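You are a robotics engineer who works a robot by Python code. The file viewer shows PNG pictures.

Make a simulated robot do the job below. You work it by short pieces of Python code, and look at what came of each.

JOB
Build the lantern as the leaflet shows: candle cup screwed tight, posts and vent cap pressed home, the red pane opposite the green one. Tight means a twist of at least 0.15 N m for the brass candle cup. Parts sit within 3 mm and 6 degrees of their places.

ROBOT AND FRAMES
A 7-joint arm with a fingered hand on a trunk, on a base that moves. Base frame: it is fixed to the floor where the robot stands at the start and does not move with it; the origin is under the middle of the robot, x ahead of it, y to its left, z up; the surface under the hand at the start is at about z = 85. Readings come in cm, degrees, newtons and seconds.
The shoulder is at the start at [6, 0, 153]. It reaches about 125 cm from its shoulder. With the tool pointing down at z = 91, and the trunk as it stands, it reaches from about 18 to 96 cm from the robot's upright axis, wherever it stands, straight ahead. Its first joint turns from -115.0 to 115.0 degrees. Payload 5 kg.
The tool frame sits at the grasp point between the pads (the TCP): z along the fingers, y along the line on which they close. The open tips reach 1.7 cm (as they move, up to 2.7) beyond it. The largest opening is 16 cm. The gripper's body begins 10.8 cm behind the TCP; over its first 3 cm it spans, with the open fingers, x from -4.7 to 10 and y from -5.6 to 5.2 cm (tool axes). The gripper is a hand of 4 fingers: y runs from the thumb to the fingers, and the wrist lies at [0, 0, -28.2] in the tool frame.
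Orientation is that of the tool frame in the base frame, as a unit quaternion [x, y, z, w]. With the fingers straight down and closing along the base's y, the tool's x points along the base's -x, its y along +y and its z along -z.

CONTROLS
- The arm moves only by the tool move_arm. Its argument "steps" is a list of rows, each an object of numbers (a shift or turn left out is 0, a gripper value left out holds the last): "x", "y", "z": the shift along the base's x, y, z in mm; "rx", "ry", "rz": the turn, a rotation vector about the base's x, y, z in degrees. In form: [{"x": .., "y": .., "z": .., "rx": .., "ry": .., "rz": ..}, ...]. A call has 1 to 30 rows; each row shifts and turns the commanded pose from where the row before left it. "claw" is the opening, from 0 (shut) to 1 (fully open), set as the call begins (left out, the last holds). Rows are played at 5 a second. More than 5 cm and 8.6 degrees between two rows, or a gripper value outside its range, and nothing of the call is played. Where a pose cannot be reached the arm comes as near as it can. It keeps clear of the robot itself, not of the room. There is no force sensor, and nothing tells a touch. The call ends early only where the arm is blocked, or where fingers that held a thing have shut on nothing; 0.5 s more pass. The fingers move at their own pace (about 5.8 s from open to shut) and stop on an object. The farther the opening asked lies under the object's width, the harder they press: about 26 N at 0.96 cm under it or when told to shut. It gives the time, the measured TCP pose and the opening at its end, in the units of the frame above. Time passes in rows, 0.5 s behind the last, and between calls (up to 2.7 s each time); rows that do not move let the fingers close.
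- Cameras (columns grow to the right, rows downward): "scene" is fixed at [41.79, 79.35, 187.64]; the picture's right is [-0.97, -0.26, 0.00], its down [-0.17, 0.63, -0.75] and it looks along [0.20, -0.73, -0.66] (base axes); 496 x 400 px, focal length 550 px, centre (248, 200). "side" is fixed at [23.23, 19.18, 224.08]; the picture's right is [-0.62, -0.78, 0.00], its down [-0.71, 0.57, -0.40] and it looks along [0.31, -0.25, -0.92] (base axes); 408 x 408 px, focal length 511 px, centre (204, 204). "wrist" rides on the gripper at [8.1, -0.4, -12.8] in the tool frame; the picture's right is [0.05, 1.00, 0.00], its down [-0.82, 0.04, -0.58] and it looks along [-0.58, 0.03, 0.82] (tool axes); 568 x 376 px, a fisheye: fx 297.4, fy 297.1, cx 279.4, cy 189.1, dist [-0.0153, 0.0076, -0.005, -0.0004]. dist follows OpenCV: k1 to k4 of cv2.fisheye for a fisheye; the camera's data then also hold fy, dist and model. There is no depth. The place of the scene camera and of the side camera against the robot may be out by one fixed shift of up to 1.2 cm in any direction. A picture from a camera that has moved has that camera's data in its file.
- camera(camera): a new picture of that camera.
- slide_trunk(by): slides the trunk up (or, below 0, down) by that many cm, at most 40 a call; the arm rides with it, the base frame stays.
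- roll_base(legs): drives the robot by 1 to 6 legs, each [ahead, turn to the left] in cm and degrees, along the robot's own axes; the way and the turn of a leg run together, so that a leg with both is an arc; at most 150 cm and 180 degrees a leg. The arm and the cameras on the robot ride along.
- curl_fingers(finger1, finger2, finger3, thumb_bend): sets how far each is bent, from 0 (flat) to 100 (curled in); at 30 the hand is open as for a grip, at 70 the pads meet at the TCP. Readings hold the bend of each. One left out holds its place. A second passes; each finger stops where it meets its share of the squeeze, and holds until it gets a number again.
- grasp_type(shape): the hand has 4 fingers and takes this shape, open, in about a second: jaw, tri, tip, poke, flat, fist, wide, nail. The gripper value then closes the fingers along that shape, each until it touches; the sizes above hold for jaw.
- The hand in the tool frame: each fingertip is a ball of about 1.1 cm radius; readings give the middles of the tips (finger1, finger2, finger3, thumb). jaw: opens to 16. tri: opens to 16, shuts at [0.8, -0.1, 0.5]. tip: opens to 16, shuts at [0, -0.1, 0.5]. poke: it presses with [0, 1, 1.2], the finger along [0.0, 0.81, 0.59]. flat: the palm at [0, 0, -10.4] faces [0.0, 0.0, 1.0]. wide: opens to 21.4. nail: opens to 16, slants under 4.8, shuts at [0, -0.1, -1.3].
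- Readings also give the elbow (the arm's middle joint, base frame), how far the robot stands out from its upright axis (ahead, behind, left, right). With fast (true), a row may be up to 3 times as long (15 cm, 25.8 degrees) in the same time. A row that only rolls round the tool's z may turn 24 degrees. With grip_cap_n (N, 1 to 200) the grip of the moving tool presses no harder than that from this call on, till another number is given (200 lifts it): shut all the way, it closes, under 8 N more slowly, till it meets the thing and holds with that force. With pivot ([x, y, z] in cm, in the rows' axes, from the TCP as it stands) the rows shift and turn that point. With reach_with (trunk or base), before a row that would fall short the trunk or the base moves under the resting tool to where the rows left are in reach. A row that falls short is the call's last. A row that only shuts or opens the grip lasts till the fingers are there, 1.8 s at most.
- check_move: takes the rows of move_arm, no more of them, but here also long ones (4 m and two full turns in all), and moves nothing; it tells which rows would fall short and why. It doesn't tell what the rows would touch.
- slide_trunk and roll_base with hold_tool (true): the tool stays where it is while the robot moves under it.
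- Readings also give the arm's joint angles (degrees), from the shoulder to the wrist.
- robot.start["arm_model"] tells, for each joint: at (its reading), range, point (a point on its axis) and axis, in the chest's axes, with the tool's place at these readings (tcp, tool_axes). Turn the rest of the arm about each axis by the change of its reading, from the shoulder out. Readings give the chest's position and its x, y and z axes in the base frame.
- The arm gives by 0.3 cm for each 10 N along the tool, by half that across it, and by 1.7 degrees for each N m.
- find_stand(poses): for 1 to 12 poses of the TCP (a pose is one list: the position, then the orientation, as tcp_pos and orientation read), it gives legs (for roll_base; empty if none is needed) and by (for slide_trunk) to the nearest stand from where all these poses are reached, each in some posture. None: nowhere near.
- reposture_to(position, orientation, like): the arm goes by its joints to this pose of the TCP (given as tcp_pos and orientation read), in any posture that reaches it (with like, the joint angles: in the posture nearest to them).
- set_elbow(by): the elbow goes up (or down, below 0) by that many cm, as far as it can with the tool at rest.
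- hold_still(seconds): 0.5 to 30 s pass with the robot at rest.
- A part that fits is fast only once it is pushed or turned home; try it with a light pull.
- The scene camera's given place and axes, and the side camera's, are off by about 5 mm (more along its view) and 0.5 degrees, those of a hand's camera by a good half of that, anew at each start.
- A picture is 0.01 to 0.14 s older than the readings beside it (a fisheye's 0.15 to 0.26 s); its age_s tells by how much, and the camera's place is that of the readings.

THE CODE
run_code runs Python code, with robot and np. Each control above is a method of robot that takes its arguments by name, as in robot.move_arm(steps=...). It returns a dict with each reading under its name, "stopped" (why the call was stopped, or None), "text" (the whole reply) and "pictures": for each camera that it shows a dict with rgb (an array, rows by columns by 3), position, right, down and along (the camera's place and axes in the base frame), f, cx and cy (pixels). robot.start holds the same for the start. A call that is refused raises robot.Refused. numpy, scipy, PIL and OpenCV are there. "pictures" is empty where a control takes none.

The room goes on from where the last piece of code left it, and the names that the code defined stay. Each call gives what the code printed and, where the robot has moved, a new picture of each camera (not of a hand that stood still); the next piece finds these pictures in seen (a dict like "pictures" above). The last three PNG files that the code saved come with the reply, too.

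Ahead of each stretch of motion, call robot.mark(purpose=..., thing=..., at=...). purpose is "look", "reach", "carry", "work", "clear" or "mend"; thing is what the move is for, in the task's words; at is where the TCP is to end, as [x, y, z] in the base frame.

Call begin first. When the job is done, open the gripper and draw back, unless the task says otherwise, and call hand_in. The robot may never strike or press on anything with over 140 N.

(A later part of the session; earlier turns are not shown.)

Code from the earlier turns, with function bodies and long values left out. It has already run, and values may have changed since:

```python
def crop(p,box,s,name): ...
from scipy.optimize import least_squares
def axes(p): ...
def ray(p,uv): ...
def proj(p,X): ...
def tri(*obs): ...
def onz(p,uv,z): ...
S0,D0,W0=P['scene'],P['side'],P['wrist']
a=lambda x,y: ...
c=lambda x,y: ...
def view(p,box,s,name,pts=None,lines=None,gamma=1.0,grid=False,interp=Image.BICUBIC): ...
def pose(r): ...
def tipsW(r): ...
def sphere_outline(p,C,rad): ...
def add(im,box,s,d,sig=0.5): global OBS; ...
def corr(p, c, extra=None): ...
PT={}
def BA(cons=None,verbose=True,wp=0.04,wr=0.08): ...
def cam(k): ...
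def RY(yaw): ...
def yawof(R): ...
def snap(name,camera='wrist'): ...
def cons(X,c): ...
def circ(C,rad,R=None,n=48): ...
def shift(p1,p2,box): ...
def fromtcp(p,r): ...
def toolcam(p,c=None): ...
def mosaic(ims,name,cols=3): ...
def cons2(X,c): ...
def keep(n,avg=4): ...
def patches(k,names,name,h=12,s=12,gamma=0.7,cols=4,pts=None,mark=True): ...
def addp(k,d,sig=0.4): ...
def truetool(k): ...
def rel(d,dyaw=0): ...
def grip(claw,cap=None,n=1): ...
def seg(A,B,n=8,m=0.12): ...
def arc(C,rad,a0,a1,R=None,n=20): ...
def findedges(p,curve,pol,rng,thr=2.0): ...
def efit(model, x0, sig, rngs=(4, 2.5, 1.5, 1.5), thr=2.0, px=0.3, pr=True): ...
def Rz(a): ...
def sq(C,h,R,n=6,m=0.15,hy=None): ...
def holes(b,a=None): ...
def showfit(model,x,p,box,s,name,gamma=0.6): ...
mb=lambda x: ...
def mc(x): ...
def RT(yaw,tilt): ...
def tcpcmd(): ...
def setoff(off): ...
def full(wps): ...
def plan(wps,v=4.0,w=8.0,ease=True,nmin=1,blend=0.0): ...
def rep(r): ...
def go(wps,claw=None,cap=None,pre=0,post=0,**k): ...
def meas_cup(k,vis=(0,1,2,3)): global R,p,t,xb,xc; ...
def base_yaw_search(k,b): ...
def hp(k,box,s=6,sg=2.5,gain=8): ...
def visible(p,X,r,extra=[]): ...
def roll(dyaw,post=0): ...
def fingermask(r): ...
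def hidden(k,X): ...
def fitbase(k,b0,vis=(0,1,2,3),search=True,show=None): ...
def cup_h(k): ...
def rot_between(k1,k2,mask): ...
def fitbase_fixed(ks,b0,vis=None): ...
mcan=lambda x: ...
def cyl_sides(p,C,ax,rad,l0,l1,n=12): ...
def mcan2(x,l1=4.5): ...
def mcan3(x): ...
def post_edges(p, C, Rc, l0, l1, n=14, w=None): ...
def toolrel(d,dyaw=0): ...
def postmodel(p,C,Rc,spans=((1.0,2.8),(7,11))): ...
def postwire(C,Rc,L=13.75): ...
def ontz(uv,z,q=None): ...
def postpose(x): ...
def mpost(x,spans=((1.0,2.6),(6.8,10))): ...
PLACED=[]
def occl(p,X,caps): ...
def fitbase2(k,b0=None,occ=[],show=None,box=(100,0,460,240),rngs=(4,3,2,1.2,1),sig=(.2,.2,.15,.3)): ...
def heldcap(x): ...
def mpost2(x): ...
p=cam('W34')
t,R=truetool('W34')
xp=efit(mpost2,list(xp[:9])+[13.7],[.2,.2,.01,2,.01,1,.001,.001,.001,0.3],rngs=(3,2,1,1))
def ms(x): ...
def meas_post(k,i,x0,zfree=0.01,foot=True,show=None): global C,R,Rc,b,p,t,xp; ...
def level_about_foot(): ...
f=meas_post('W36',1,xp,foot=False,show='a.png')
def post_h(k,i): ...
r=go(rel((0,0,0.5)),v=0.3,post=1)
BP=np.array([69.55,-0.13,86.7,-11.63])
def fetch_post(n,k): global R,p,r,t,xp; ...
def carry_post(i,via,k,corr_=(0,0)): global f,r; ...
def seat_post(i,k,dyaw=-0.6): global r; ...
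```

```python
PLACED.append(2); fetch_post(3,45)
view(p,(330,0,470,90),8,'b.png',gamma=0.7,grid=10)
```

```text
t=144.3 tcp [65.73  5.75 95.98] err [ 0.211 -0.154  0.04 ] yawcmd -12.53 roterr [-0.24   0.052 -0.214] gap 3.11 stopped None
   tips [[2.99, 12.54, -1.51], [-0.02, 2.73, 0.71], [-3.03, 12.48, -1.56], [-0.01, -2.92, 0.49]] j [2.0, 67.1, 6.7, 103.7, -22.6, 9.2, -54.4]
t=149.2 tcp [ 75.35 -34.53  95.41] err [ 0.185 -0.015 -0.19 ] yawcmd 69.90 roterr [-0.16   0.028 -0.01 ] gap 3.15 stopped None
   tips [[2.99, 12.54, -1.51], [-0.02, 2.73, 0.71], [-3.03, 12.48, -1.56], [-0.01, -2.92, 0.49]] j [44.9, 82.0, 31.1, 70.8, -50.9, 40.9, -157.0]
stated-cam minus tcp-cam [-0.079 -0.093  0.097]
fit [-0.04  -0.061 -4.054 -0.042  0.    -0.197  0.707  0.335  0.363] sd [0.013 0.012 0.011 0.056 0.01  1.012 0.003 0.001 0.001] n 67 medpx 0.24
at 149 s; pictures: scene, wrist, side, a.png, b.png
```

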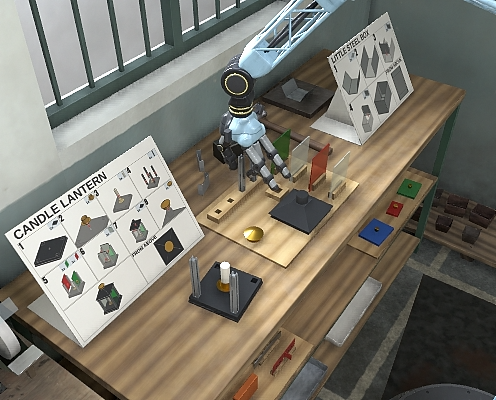

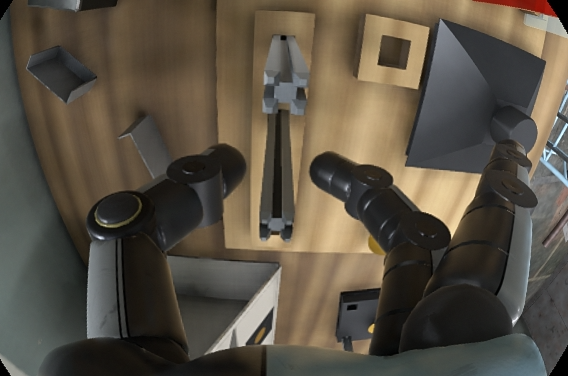

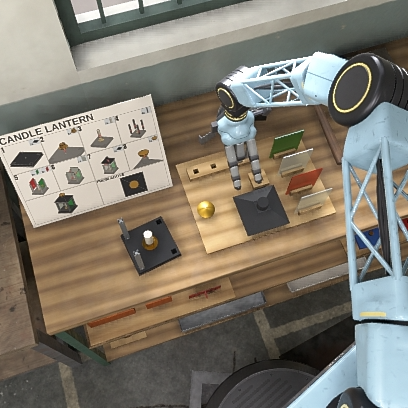

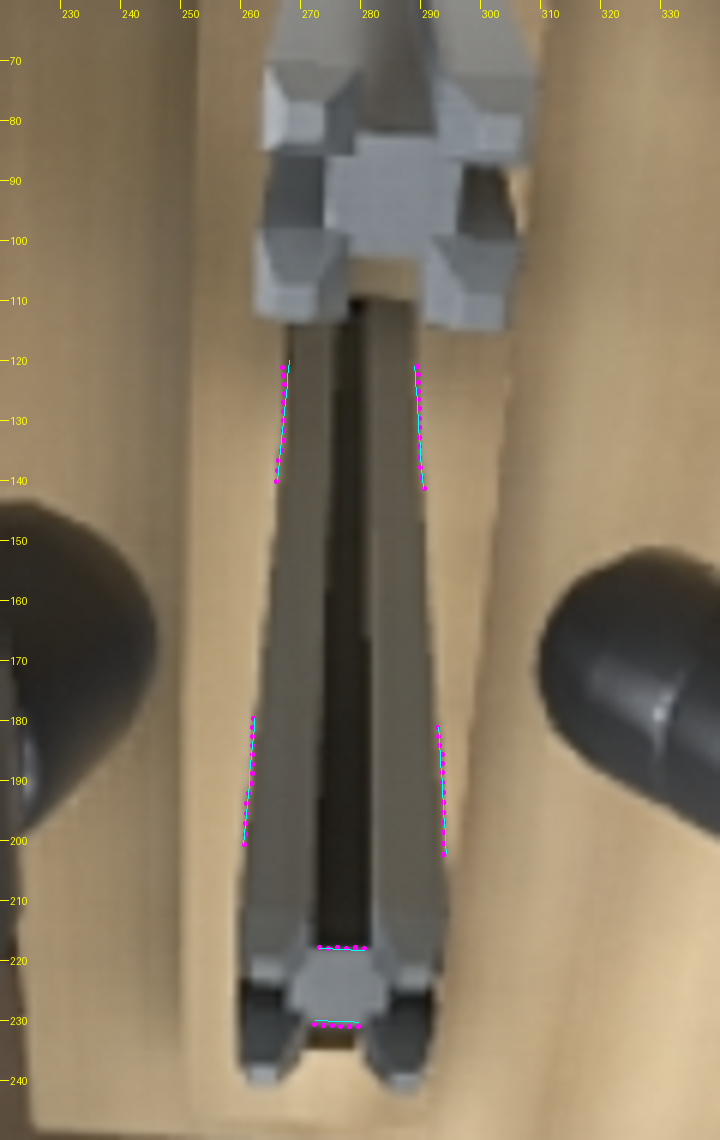

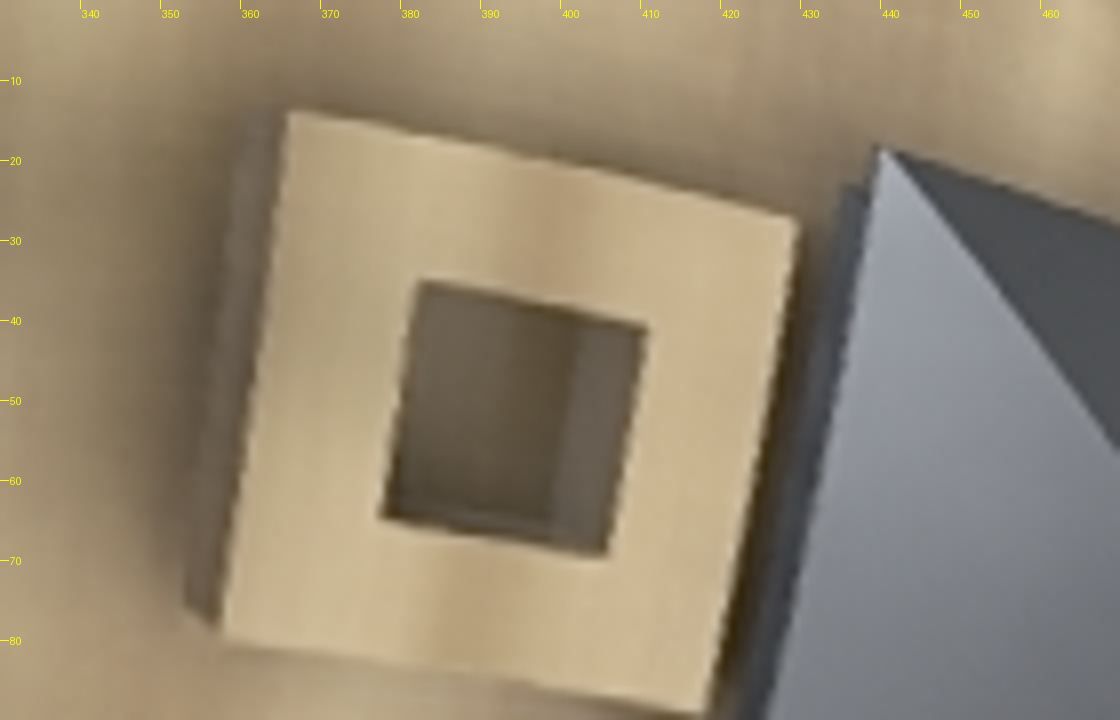

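```python
def depth_from(p,top,bot,z):
    A=onz(p,top,z); return least_squares(lambda d:proj(p,A-[0,0,d[0]])[0]-bot[0],[1.]).x
print('hole depth',depth_from(p,(330+608/8,557/8),(330+550/8,520/8),87.35),'block height',depth_from(p,(330+220/8,637/8),(330+182/8,607/8),87.35))
def carry_post(i,via,k,corr_=(0,0)):
    global r,f
    r=grip(0,16); assert 0.7<r['finger_gap']<1.6
    h=holes(BP)[i]; robot.mark(purpose='carry',thing='post',at=[h[0],h[1],96.6])
    r=go([rel((0,0,7.5))]+via+[(h[0]-0.13,h[1]+0.1,103.2,BP[3]-0.7,-2.7,-0.4),(h[0]-0.13,h[1]+0.1,97.0,BP[3]-0.7)],blend=2.5,v=3,post=3)
    keep(k); f=meas_post('W%d'%k,i,[-0.05,0.18,-4.05,2.6,0.4,-0.5],show='a.png')
    u=np.round(proj(cam('S0'),h)); view(cam('S%d'%k),(u[0]-20,u[1]-40,u[0]+20,u[1]+10),16,'b.png',gamma=0.6)
carry_post(0,[],46)
```

```text
hole depth [1.534] block height [1.56]
t=150.9 tcp [ 75.34 -34.53  95.38] err [ 0.175 -0.015 -0.22 ] yawcmd 69.90 roterr [-0.066  0.094 -0.01 ] gap 0.94 stopped None
   tips [[2.96, 11.21, -0.46], [-0.02, 1.38, 0.6], [-2.98, 11.21, -0.45], [0.05, -1.74, 0.51]] j [44.9, 82.1, 31.1, 70.8, -50.9, 41.0, -157.0]
t=155.2 tcp [73.48 -5.89 97.16] err [0.171 0.045 0.16 ] yawcmd -12.33 roterr [-0.145 -0.218  0.15 ] gap 0.93 stopped None
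   tips [[3.0, 9.37, 0.41], [-0.02, 1.38, 0.6], [-3.04, 9.43, 0.41], [-0.03, -1.6, 0.38]] j [15.4, 69.6, 11.7, 91.9, -24.3, 19.9, -66.2]
stated-cam minus tcp-cam [-0.017  0.073 -0.013]
post fit [-0.305  0.166 -4.055  2.16   1.402  1.868  0.705  0.336  0.363 13.15 ] sd [0.014 0.005 0.012 0.047 0.067 0.322 0.001 0.001 0.001 0.001] n 73 medpx 0.15
base fit [ 69.585  -0.029  86.891 -11.595] sd [0.008 0.008 0.021 0.086] n 74 medpx 0.13
foot-hole [0.095 0.097 0.582] top-hole [ 0.25  -0.042 14.33 ] axis [-0.647  0.579] yaw -2.49 tcp-hole [ 0.001  0.03  10.269]
at 155 s; pictures: scene, wrist, side, a.png, b.png
```

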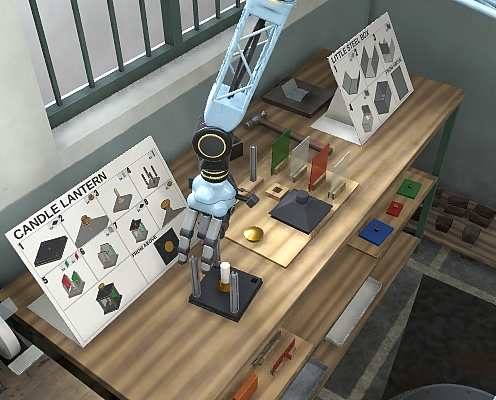

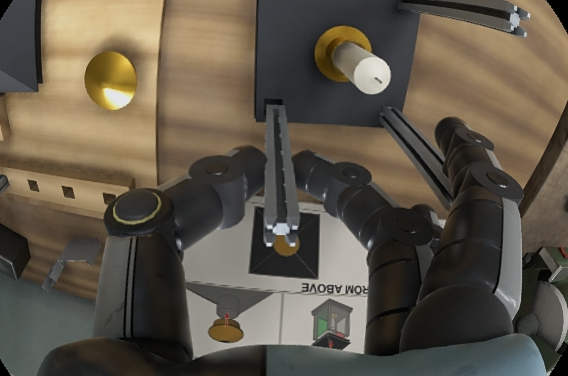

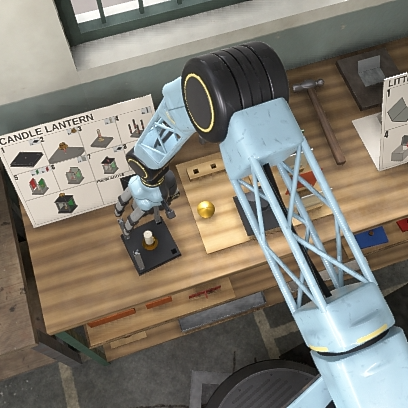

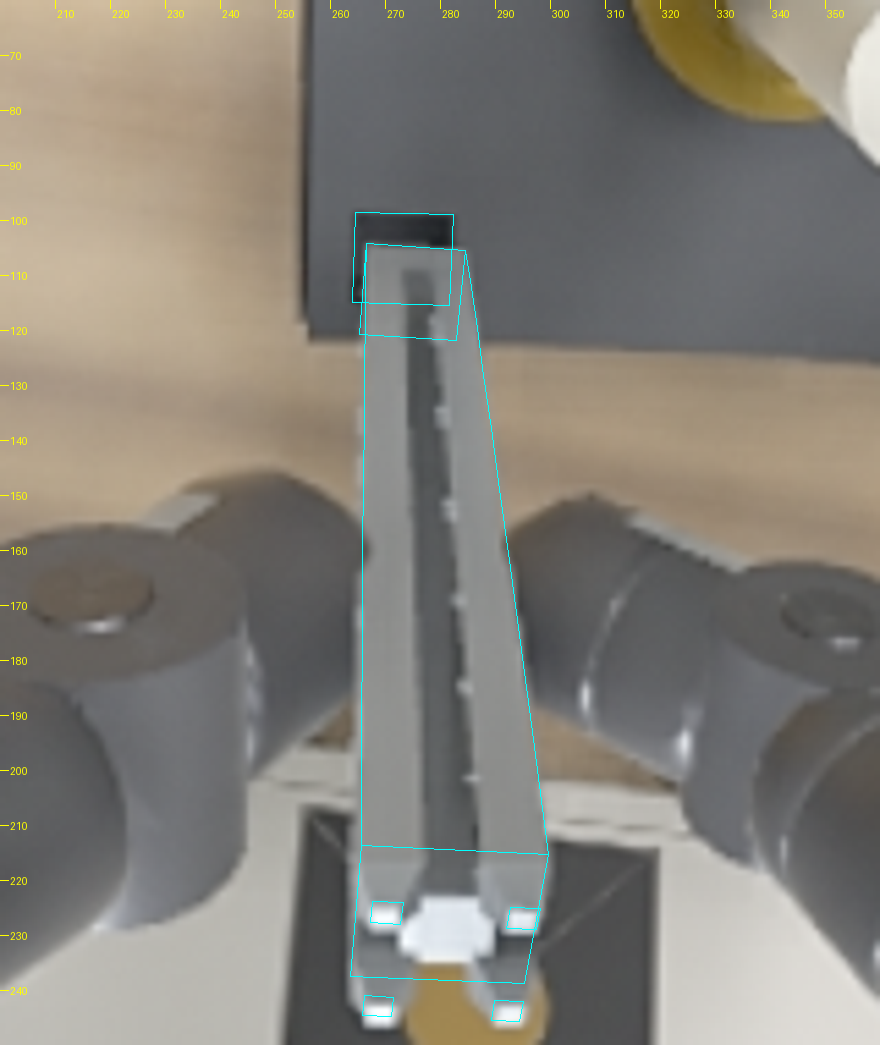

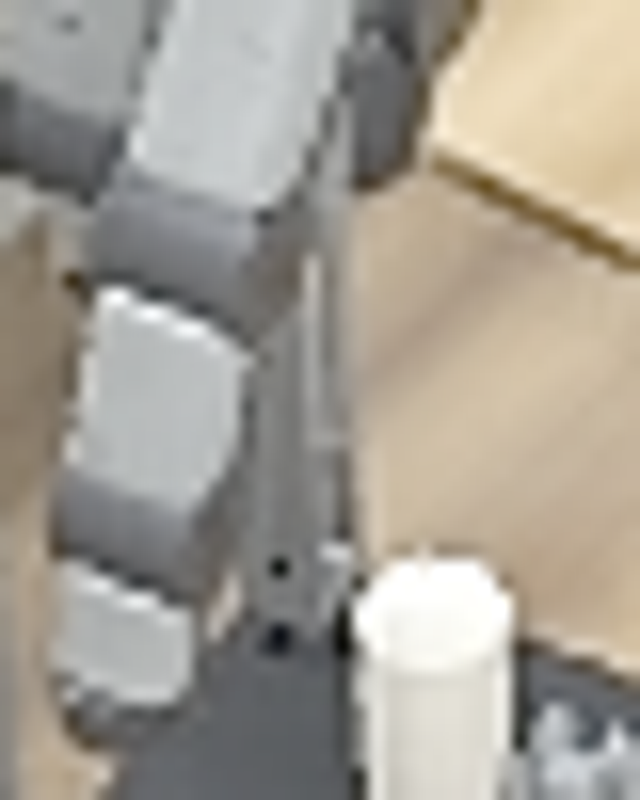

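```python
f=meas_post('W46',0,[-0.12,0.17,-4.22,2.2,0.5,0])
seat_post(0,47,dyaw=0.3)
```

```text
post fit [-0.15   0.152 -4.223  2.069  0.973  0.74   0.705  0.336  0.363 13.15 ] sd [0.011 0.005 0.011 0.048 0.055 0.302 0.001 0.001 0.001 0.001] n 73 medpx 0.13
base fit [ 69.585  -0.029  86.891 -11.595] sd [0.008 0.008 0.021 0.086] n 74 medpx 0.13
foot-hole [0.043 0.108 0.747] top-hole [ 0.093 -0.03  14.496] axis [-0.209  0.577] yaw -1.37 tcp-hole [ 0.001  0.03  10.269]
t=157.2 tcp [73.45 -6.08 94.92] err [ 0.183 -0.036  0.067] yawcmd -12.03 roterr [-0.031 -0.231 -0.149] gap 0.89 stopped None
   tips [[3.0, 9.37, 0.41], [0.05, 1.42, 0.57], [-3.04, 9.43, 0.41], [-0.03, -1.6, 0.38]] j [15.4, 71.8, 11.4, 90.4, -24.6, 19.2, -66.3]
stated-cam minus tcp-cam [-0.045  0.119  0.067]
base fit [ 69.593  -0.163  86.697 -11.62 ] sd [0.007 0.007 0.016 0.071] n 78 medpx 0.12
W47 post top 12.595 tcp-hole [-0.044 -0.04   8.217]
t=158.7 tcp [73.43 -6.2  94.67] err [ 0.163 -0.156  0.667] yawcmd -12.03 roterr [-0.043 -0.345 -0.152] gap 1.06 stopped None
   tips [[2.99, 9.49, 0.52], [-0.02, 1.46, 0.53], [-3.0, 9.52, 0.54], [-0.05, -1.56, 0.29]] j [15.5, 72.1, 11.4, 90.1, -24.7, 19.1, -66.4]
stated-cam minus tcp-cam [-0.079  0.296  0.114]
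base fit [ 69.577  -0.246  86.67  -11.651] sd [0.008 0.007 0.017 0.089] n 77 medpx 0.12
W48 post top 12.565 tcp-hole [-0.03  -0.061  8.003]
t=159.7 tcp [73.4  -6.02 94.94] err [0.133 0.024 0.087] yawcmd -12.03 roterr [-0.031 -0.231 -0.149] gap 1.05 stopped None
   tips [[2.99, 9.49, 0.52], [-0.01, 1.44, 0.64], [-3.0, 9.52, 0.54], [-0.01, -1.56, 0.29]] j [15.4, 71.9, 11.4, 90.4, -24.6, 19.2, -66.3]
t=161.7 tcp [73.43 -5.97 95.69] err [ 0.163  0.074 -0.063] yawcmd -12.03 roterr [-0.247 -0.093 -0.148] gap 0.92 stopped None
   tips [[3.04, 10.42, -0.07], [-0.03, 1.64, 0.73], [-3.05, 10.41, -0.03], [-0.06, -1.7, 0.4]] j [15.4, 71.0, 11.4, 91.1, -24.6, 19.3, -66.2]
stated-cam minus tcp-cam [-0.055  0.021 -0.07 ]
base fit [ 69.617  -0.002  86.741 -11.585] sd [0.008 0.007 0.017 0.081] n 78 medpx 0.14
W49 post top 12.570 tcp-hole [-0.07  -0.065  8.957]
at 162 s; pictures: scene, wrist, side, a.png
```

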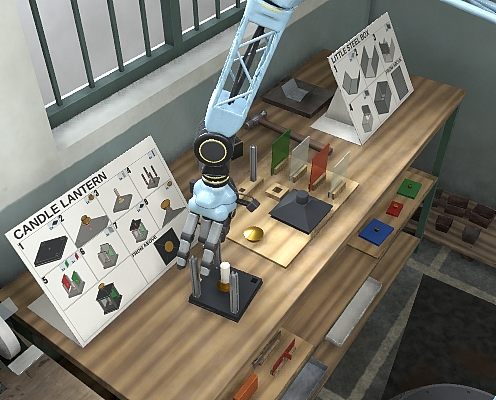

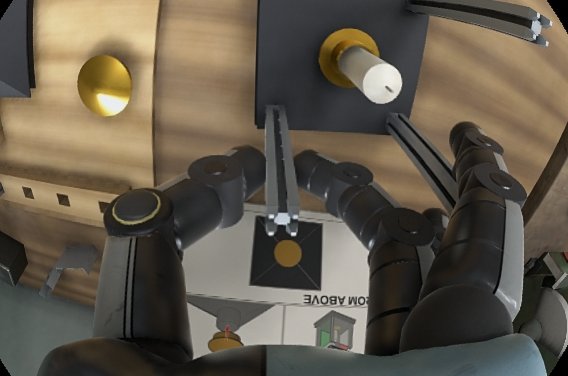

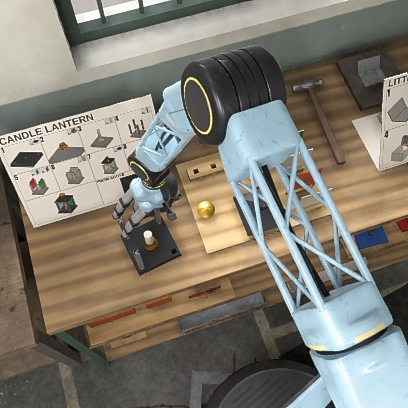

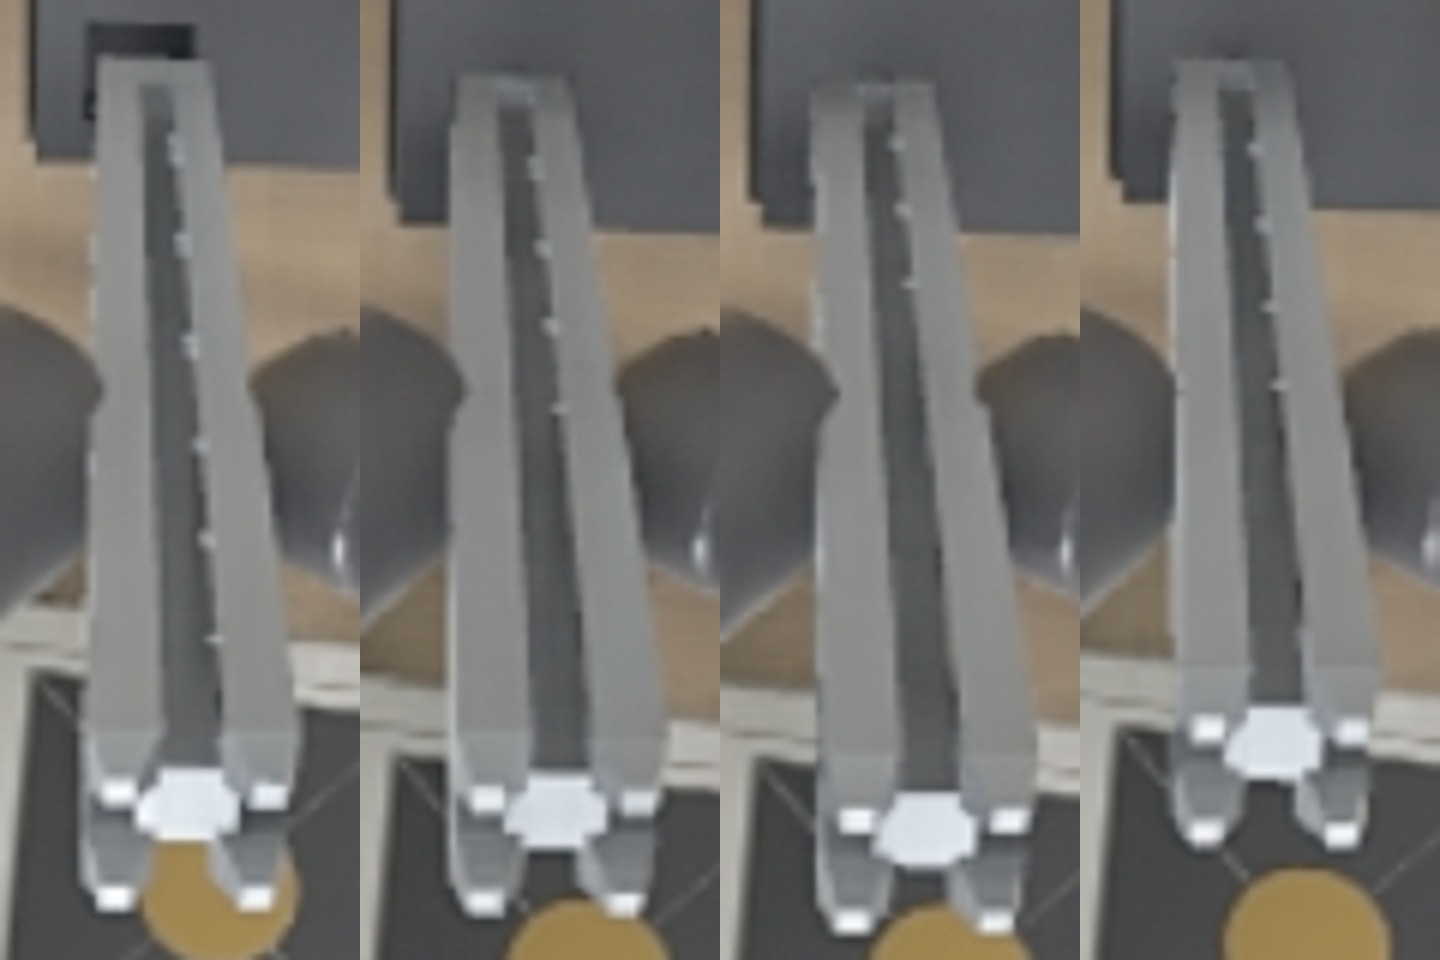

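```python
PLACED.append(0); fetch_post(4,50)
```

```text
t=163.5 tcp [73.31 -6.05 95.77] err [ 0.043 -0.006  0.017] yawcmd -12.03 roterr [-0.247 -0.093 -0.148] gap 3.22 stopped None
   tips [[3.03, 12.39, -1.49], [-0.02, 2.72, 0.6], [-3.02, 12.39, -1.49], [-0.03, -2.99, 0.38]] j [15.4, 71.0, 11.5, 91.1, -24.6, 19.4, -66.2]
t=168.9 tcp [ 73.52 -39.5   95.62] err [0.226 0.169 0.02 ] yawcmd 69.90 roterr [-0.254 -0.037 -0.104] gap 3.23 stopped None
   tips [[2.99, 12.54, -1.49], [-0.02, 2.72, 0.6], [-3.07, 12.51, -1.49], [-0.03, -2.99, 0.38]] j [47.6, 82.4, 30.8, 69.1, -49.9, 41.6, -161.4]
stated-cam minus tcp-cam [ 0.138  0.032 -0.013]
fit [ 0.126 -0.033 -4.052 -0.102  0.001 -0.351  0.698  0.335  0.363] sd [0.01  0.012 0.01  0.05  0.01  1.    0.001 0.001 0.001] n 68 medpx 0.12
at 169 s; pictures: scene, wrist, side, a.png
```

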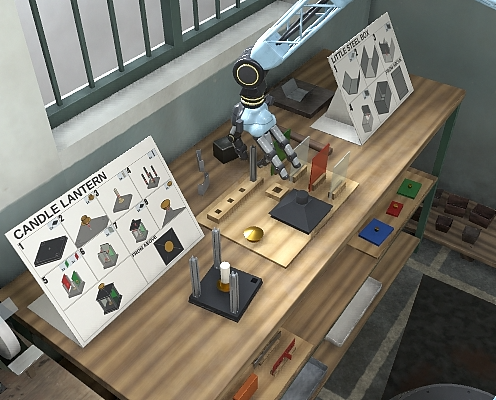

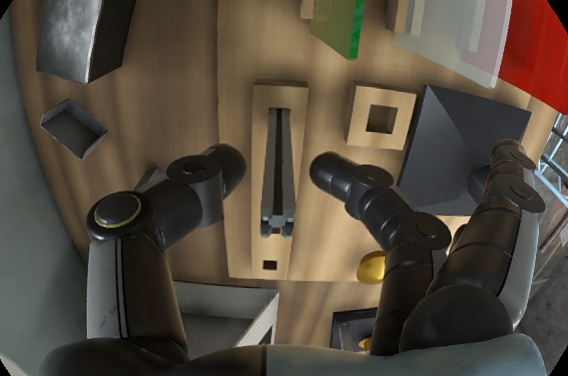

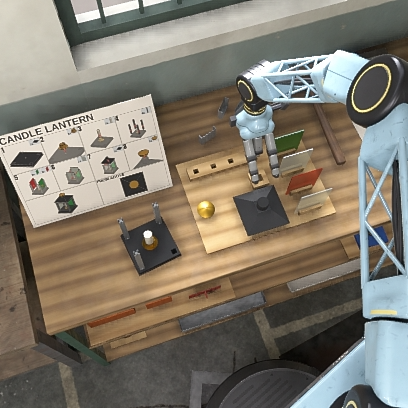

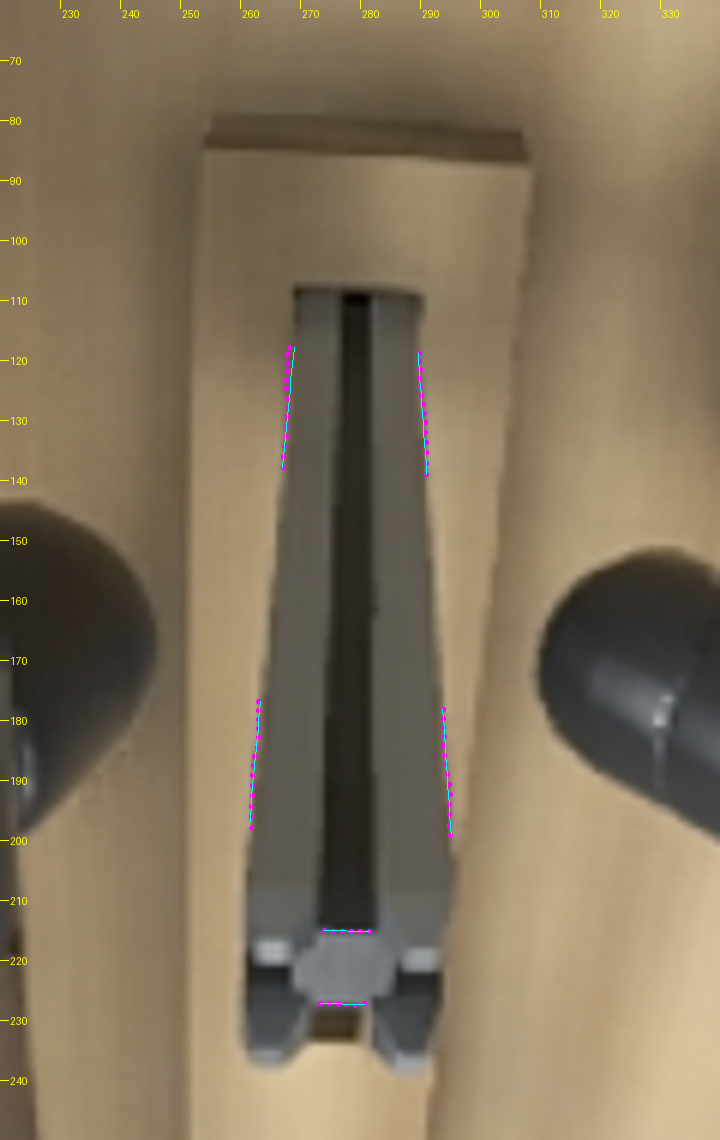

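```python
def carry_post(i,via,k,corr_=(0,0)):
    global r,f
    r=go(toolrel((corr_[0],corr_[1],0)),claw=0,cap=16,post=5); assert 0.7<r['finger_gap']<1.6
    h=holes(BP)[i]; robot.mark(purpose='carry',thing='post',at=[h[0],h[1],96.6])
    r=go([rel((0,0,7.5))]+via+[(h[0]-0.15,h[1]+0.05,103.2,BP[3]-0.4,-2.6,-0.4),(h[0]-0.15,h[1]+0.05,97.0,BP[3]-0.4)],blend=2.5,v=3,post=3)
    keep(k); f=meas_post('W%d'%k,i,[-0.05,0.18,-4.03,2.6,0.4,-0.5],show='a.png')
carry_post(3,[],51,(0.1,0.05))
```

```text
t=171.4 tcp [ 73.36 -39.93  95.54] err [ 0.147 -0.184 -0.06 ] yawcmd 69.90 roterr [ 0.    0.   -0.01] gap 0.97 stopped None
   tips [[2.98, 9.71, 0.42], [-0.01, 1.47, 0.61], [-2.98, 9.65, 0.33], [-0.02, -1.61, 0.4]] j [48.4, 82.5, 31.0, 69.0, -49.8, 41.7, -162.3]
t=176.7 tcp [63.71 -3.91 96.86] err [ 0.215  0.059 -0.14 ] yawcmd -12.03 roterr [-0.127  0.106  0.199] gap 0.96 stopped None
   tips [[2.97, 9.5, 0.41], [-0.01, 1.47, 0.61], [-2.91, 9.51, 0.41], [-0.02, -1.61, 0.4]] j [11.4, 65.6, 6.4, 107.1, -23.4, 7.6, -63.8]
stated-cam minus tcp-cam [-0.14   0.055  0.068]
post fit [-0.193  0.284 -4.035  2.752  1.266  1.375  0.705  0.336  0.363 13.15 ] sd [0.013 0.004 0.012 0.048 0.063 0.314 0.001 0.001 0.001 0.001] n 75 medpx 0.13
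base fit [ 69.593   0.04   86.703 -11.615] sd [0.016 0.011 0.027 0.105] n 43 medpx 0.12
foot-hole [ 0.006 -0.02   0.465] top-hole [ 0.222  0.008 14.214] axis [-0.902 -0.117] yaw -1.60 tcp-hole [ 0.039 -0.067 10.169]
at 177 s; pictures: scene, wrist, side, a.png
```

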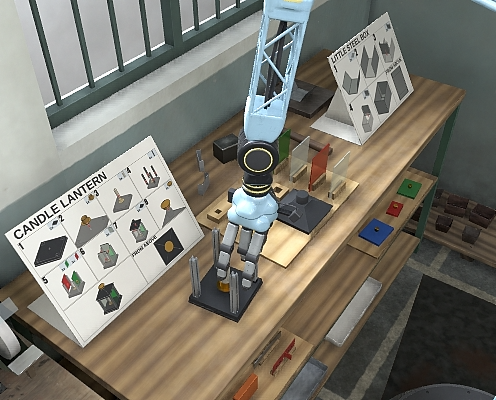

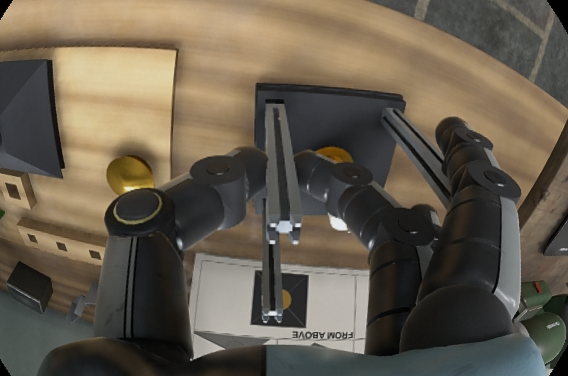

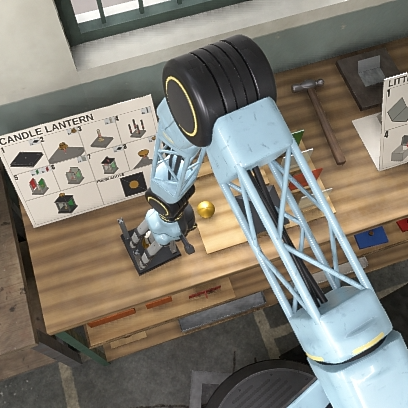

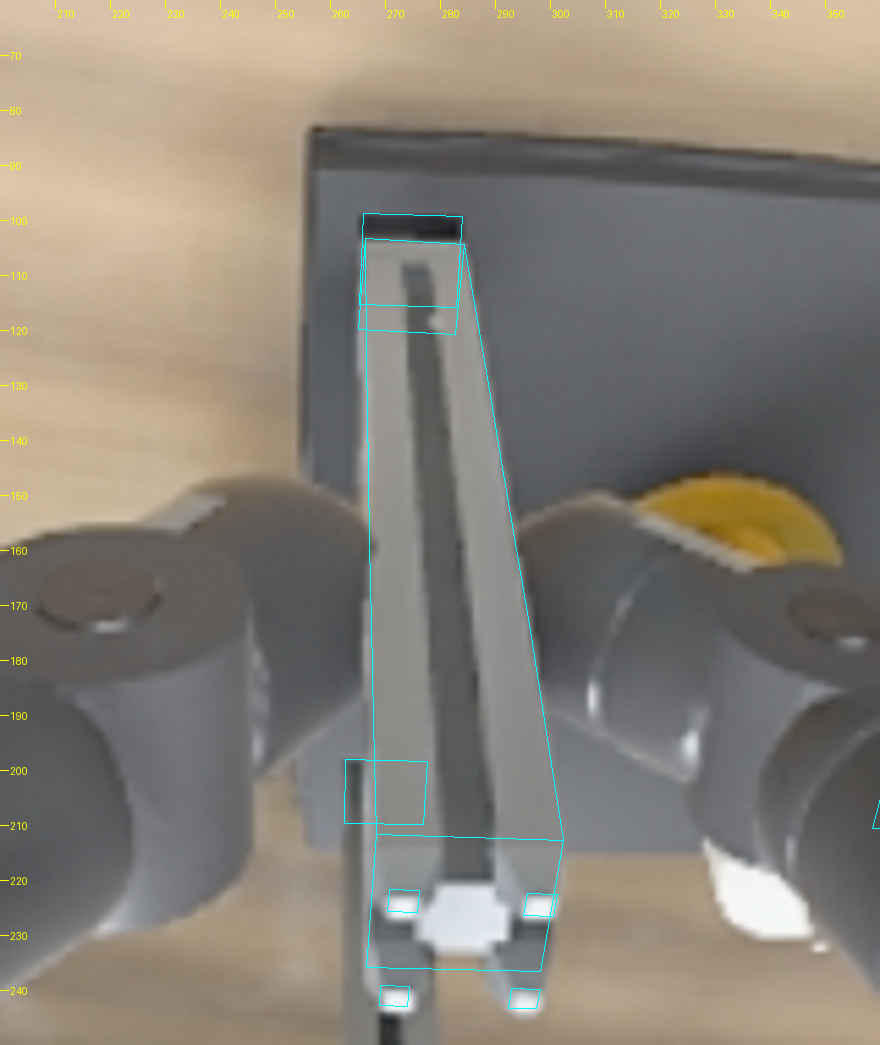

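```python
f=f+[0.04,0,0.08]
seat_post(3,52,dyaw=0.3)
```

```text
t=178.6 tcp [63.6  -4.04 95.01] err [ 0.151 -0.091 -0.045] yawcmd -11.73 roterr [-0.241  0.118 -0.101] gap 0.97 stopped None
   tips [[2.97, 9.5, 0.41], [-0.01, 1.47, 0.61], [-2.91, 9.51, 0.41], [-0.02, -1.61, 0.4]] j [11.1, 67.6, 5.9, 105.8, -23.6, 6.8, -63.6]
stated-cam minus tcp-cam [-0.063  0.05   0.168]
base fit [ 69.616  -0.051  86.477 -11.404] sd [0.017 0.012 0.024 0.128] n 33 medpx 0.13
W52 post top 12.695 tcp-hole [-0.112 -0.068  8.542]
t=180.1 tcp [63.58 -4.07 94.93] err [ 0.131 -0.121  0.725] yawcmd -11.73 roterr [-0.162 -0.236 -0.108] gap 1.1 stopped None
   tips [[2.97, 9.5, 0.41], [0.03, 1.46, 0.53], [-2.91, 9.51, 0.41], [-0.04, -1.56, 0.31]] j [11.1, 67.9, 5.9, 105.6, -23.7, 6.6, -63.5]
stated-cam minus tcp-cam [0.116 0.216 0.057]
base fit [ 69.522  -0.079  86.72  -11.387] sd [0.015 0.011 0.022 0.121] n 34 medpx 0.11
W53 post top 12.570 tcp-hole [-0.063 -0.078  8.203]
t=181.0 tcp [63.67 -4.03 95.  ] err [ 0.221 -0.081 -0.055] yawcmd -11.73 roterr [-0.139 -0.008 -0.103] gap 1.02 stopped None
   tips [[2.97, 9.5, 0.41], [-0.02, 1.35, 0.49], [-2.91, 9.51, 0.41], [-0.04, -1.56, 0.31]] j [11.1, 67.6, 5.9, 105.8, -23.7, 6.7, -63.5]
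t=183.0 tcp [63.46 -3.94 95.91] err [ 0.011  0.009 -0.045] yawcmd -11.73 roterr [-0.025 -0.02  -0.103] gap 0.74 stopped None
   tips [[3.02, 10.39, -0.12], [-0.05, 1.58, 0.74], [-3.02, 10.38, -0.01], [-0.04, -1.77, 0.5]] j [11.2, 66.8, 6.1, 106.5, -23.7, 6.9, -63.5]
stated-cam minus tcp-cam [-0.032 -0.002 -0.075]
base fit [ 69.485  -0.076  86.886 -11.602] sd [0.018 0.011 0.025 0.122] n 35 medpx 0.04
W54 post top 12.575 tcp-hole [-0.117  0.013  9.028]
at 183 s; pictures: scene, wrist, side, a.png
```

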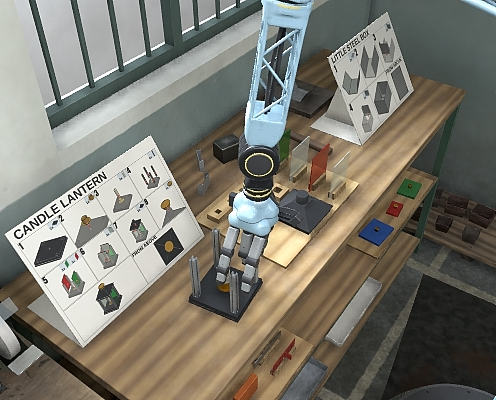

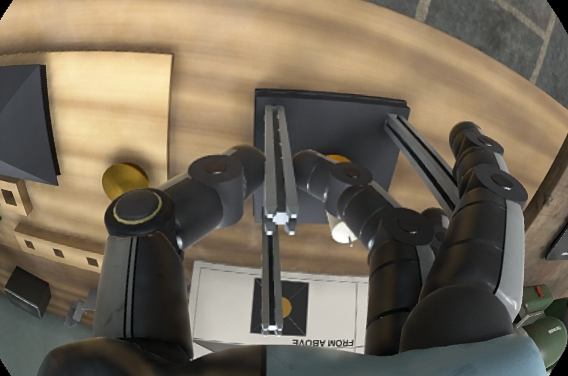

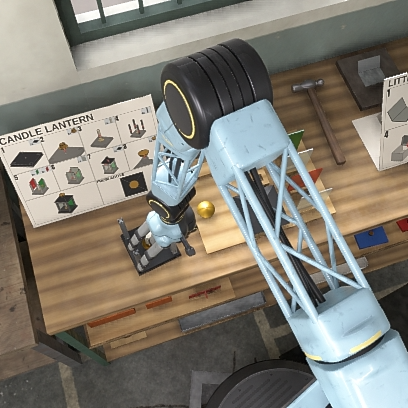

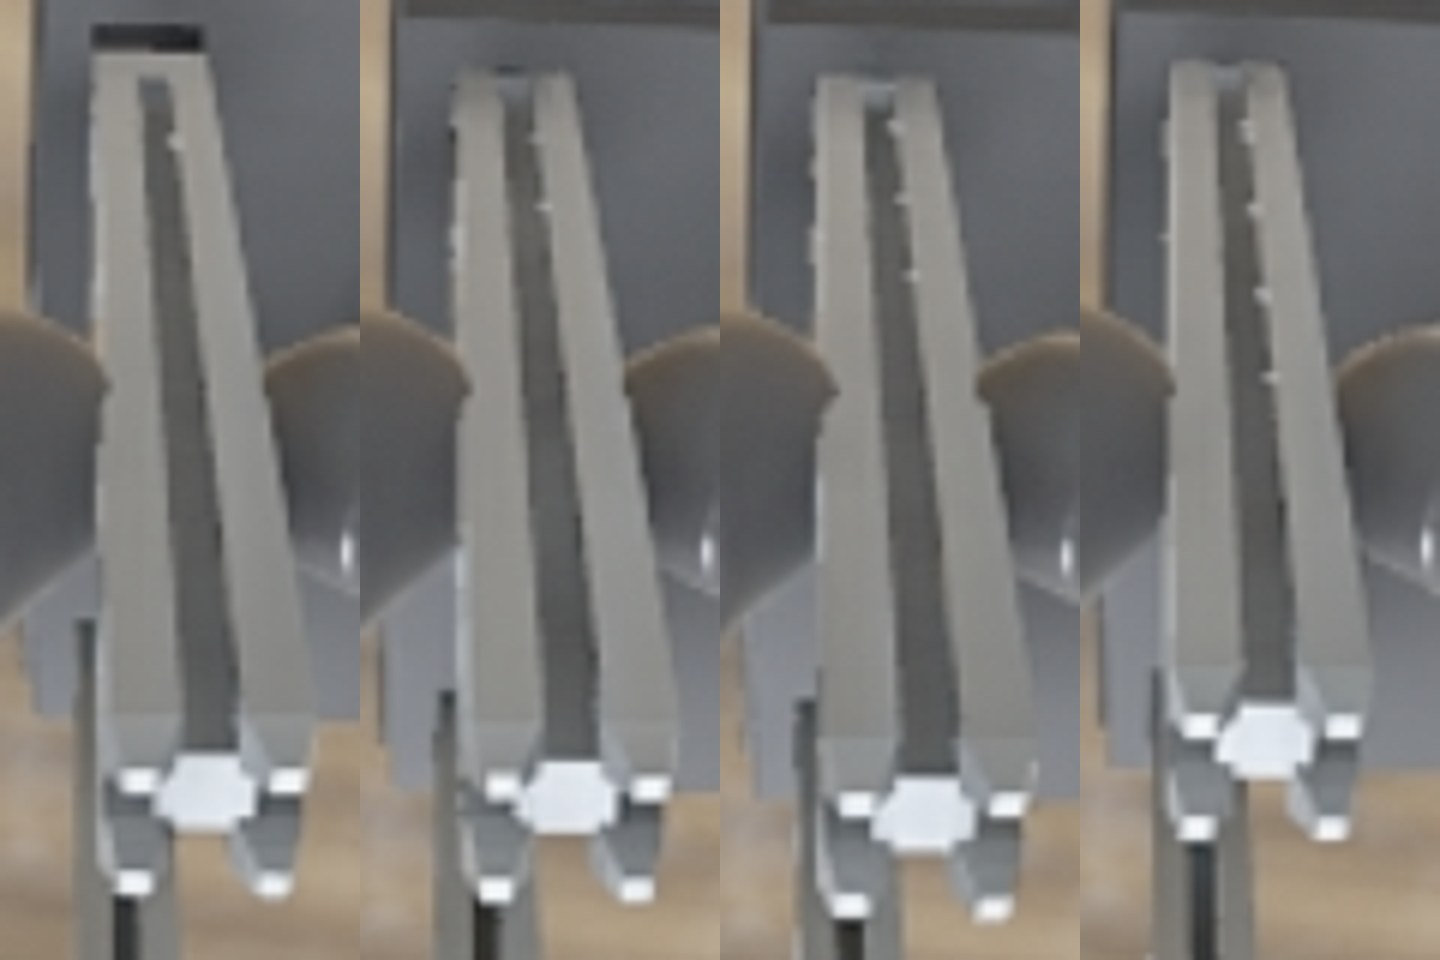

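```python
PLACED.append(3)
q=toolcam(W0)
for uv,x in [((192,166),1.35),((117,210),1.5),((374,172),1.2)]:
    o,d=ray(q,uv); print(o+d*(x-o[0])/d[0])
PANE={n:(PT[n+'1']+PT[n+'2'])/2 for n in 'gcrd'}; print(PANE)
robot.mark(purpose='clear',thing='post',at=list(tcpcmd()+[0,0,7]))
r=grip(0.18)
G=PANE['g']+[-0.15,0.05,0]
wps=[rel((0,0,9.5))+[0,0],(G[0],G[1],105,-110.1),(G[0],G[1],100.2,-110.1)]
print(robot.check_move(steps=plan(wps,blend=2.8,v=3.6))['text'])
robot.mark(purpose='reach',thing='green pane',at=[G[0],G[1],96.7])
r=go(wps,blend=2.8,v=3.6,post=3)
p=keep(55); t,R=truetool('W55')
view(p,(130,0,430,300),4.5,'a.png',grid=10,gamma=0.8,pts=[PT[k] for k in ['g1','g2','c1','c2','r1','r2']])
```

```text
[ 1.35  -3.999 -1.625]
[ 1.5   -6.135 -5.212]
[ 1.2    4.562 -1.075]
{'g': array([ 67.634, -49.143,  97.728]), 'c': array([ 61.536, -46.948,  97.724]), 'r': array([ 55.42 , -44.719,  97.726]), 'd': array([ 49.296, -42.513,  97.722])}
t=184.6 tcp [63.56 -3.93 95.88] err [ 0.111  0.019 -0.075] yawcmd -11.73 roterr [-0.025 -0.02  -0.103] gap 2.88 stopped None
   tips [[3.01, 12.2, -1.15], [-0.02, 2.48, 0.7], [-2.99, 12.43, -1.52], [0.03, -2.71, 0.41]] j [11.2, 66.7, 6.1, 106.6, -23.7, 7.0, -63.5]
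every row is in reach
fingertips at the last pose, as now bent (base frame): [[80.1, -50.5, 101.4], [69.9, -50.0, 99.5], [78.2, -56.2, 101.7], [65.0, -48.2, 99.8]]
t=190.1 tcp [ 67.53 -49.29 100.14] err [ 0.046 -0.197 -0.06 ] yawcmd -110.10 roterr [-0.057 -0.319  0.15 ] gap 2.88 stopped None
   tips [[3.01, 12.54, -1.52], [-0.02, 2.48, 0.7], [-2.99, 12.51, -1.47], [0.03, -2.71, 0.41]] j [35.7, 73.5, -5.5, 71.7, 9.5, 35.2, -25.0]
stated-cam minus tcp-cam [ 0.006  0.289 -0.075]
at 190 s; pictures: scene, wrist, side, a.png
```

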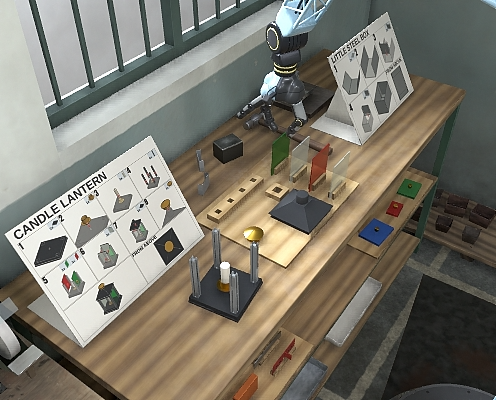

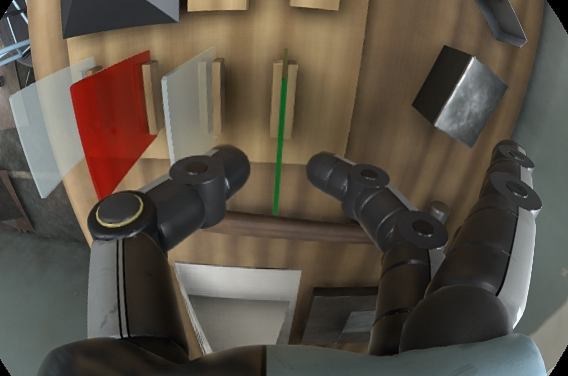

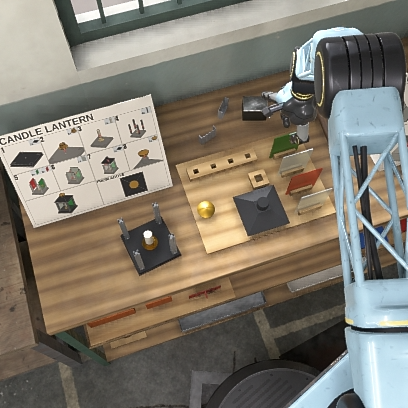

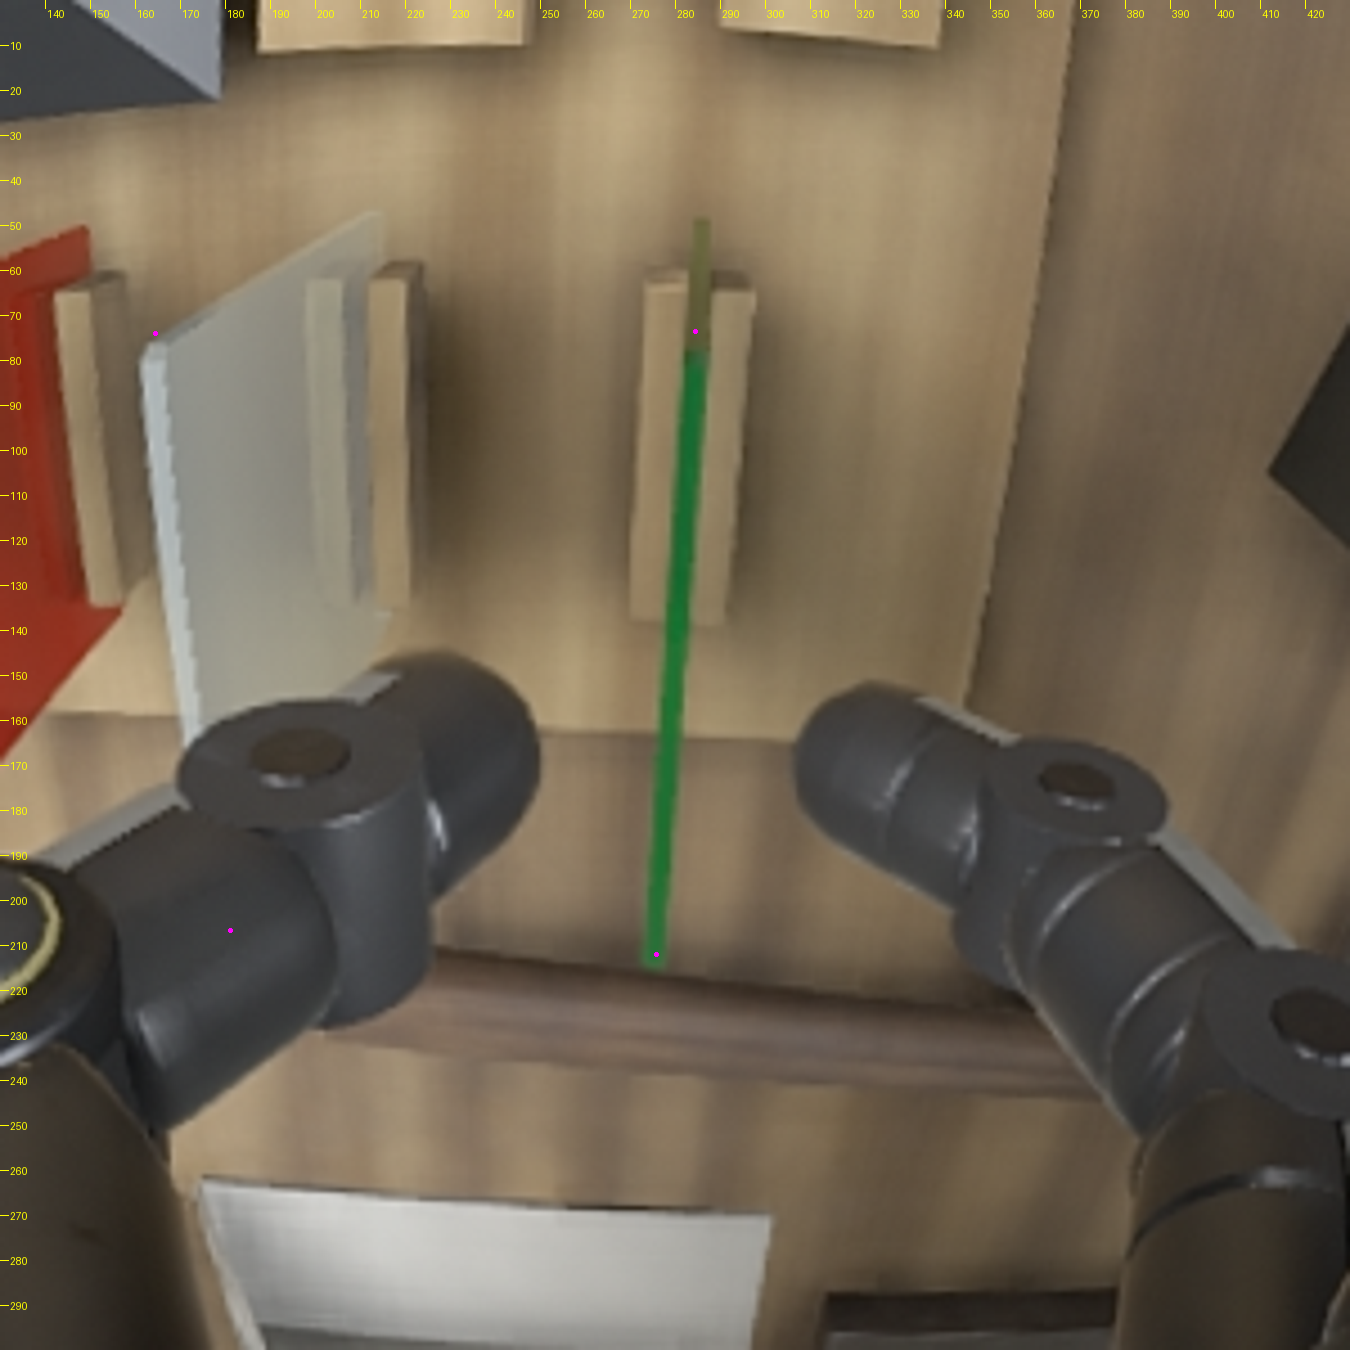

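```python
add('W55',(130,0),4.5,{'roofb':(221,102),'g1':(694,347),'g2':(653,969),'c1':(155,343),'holdB':(257,54)},0.5)
patches('W55',['roofc','r1','d1','d2','leafF','g1','g2','c1'],'a.png',h=15,s=12,gamma=0.8)
view(cam('W25'),(50,20,240,200),7,'b.png',grid=10,gamma=0.8)
```

```text
at 190 s; pictures: a.png, b.png
```

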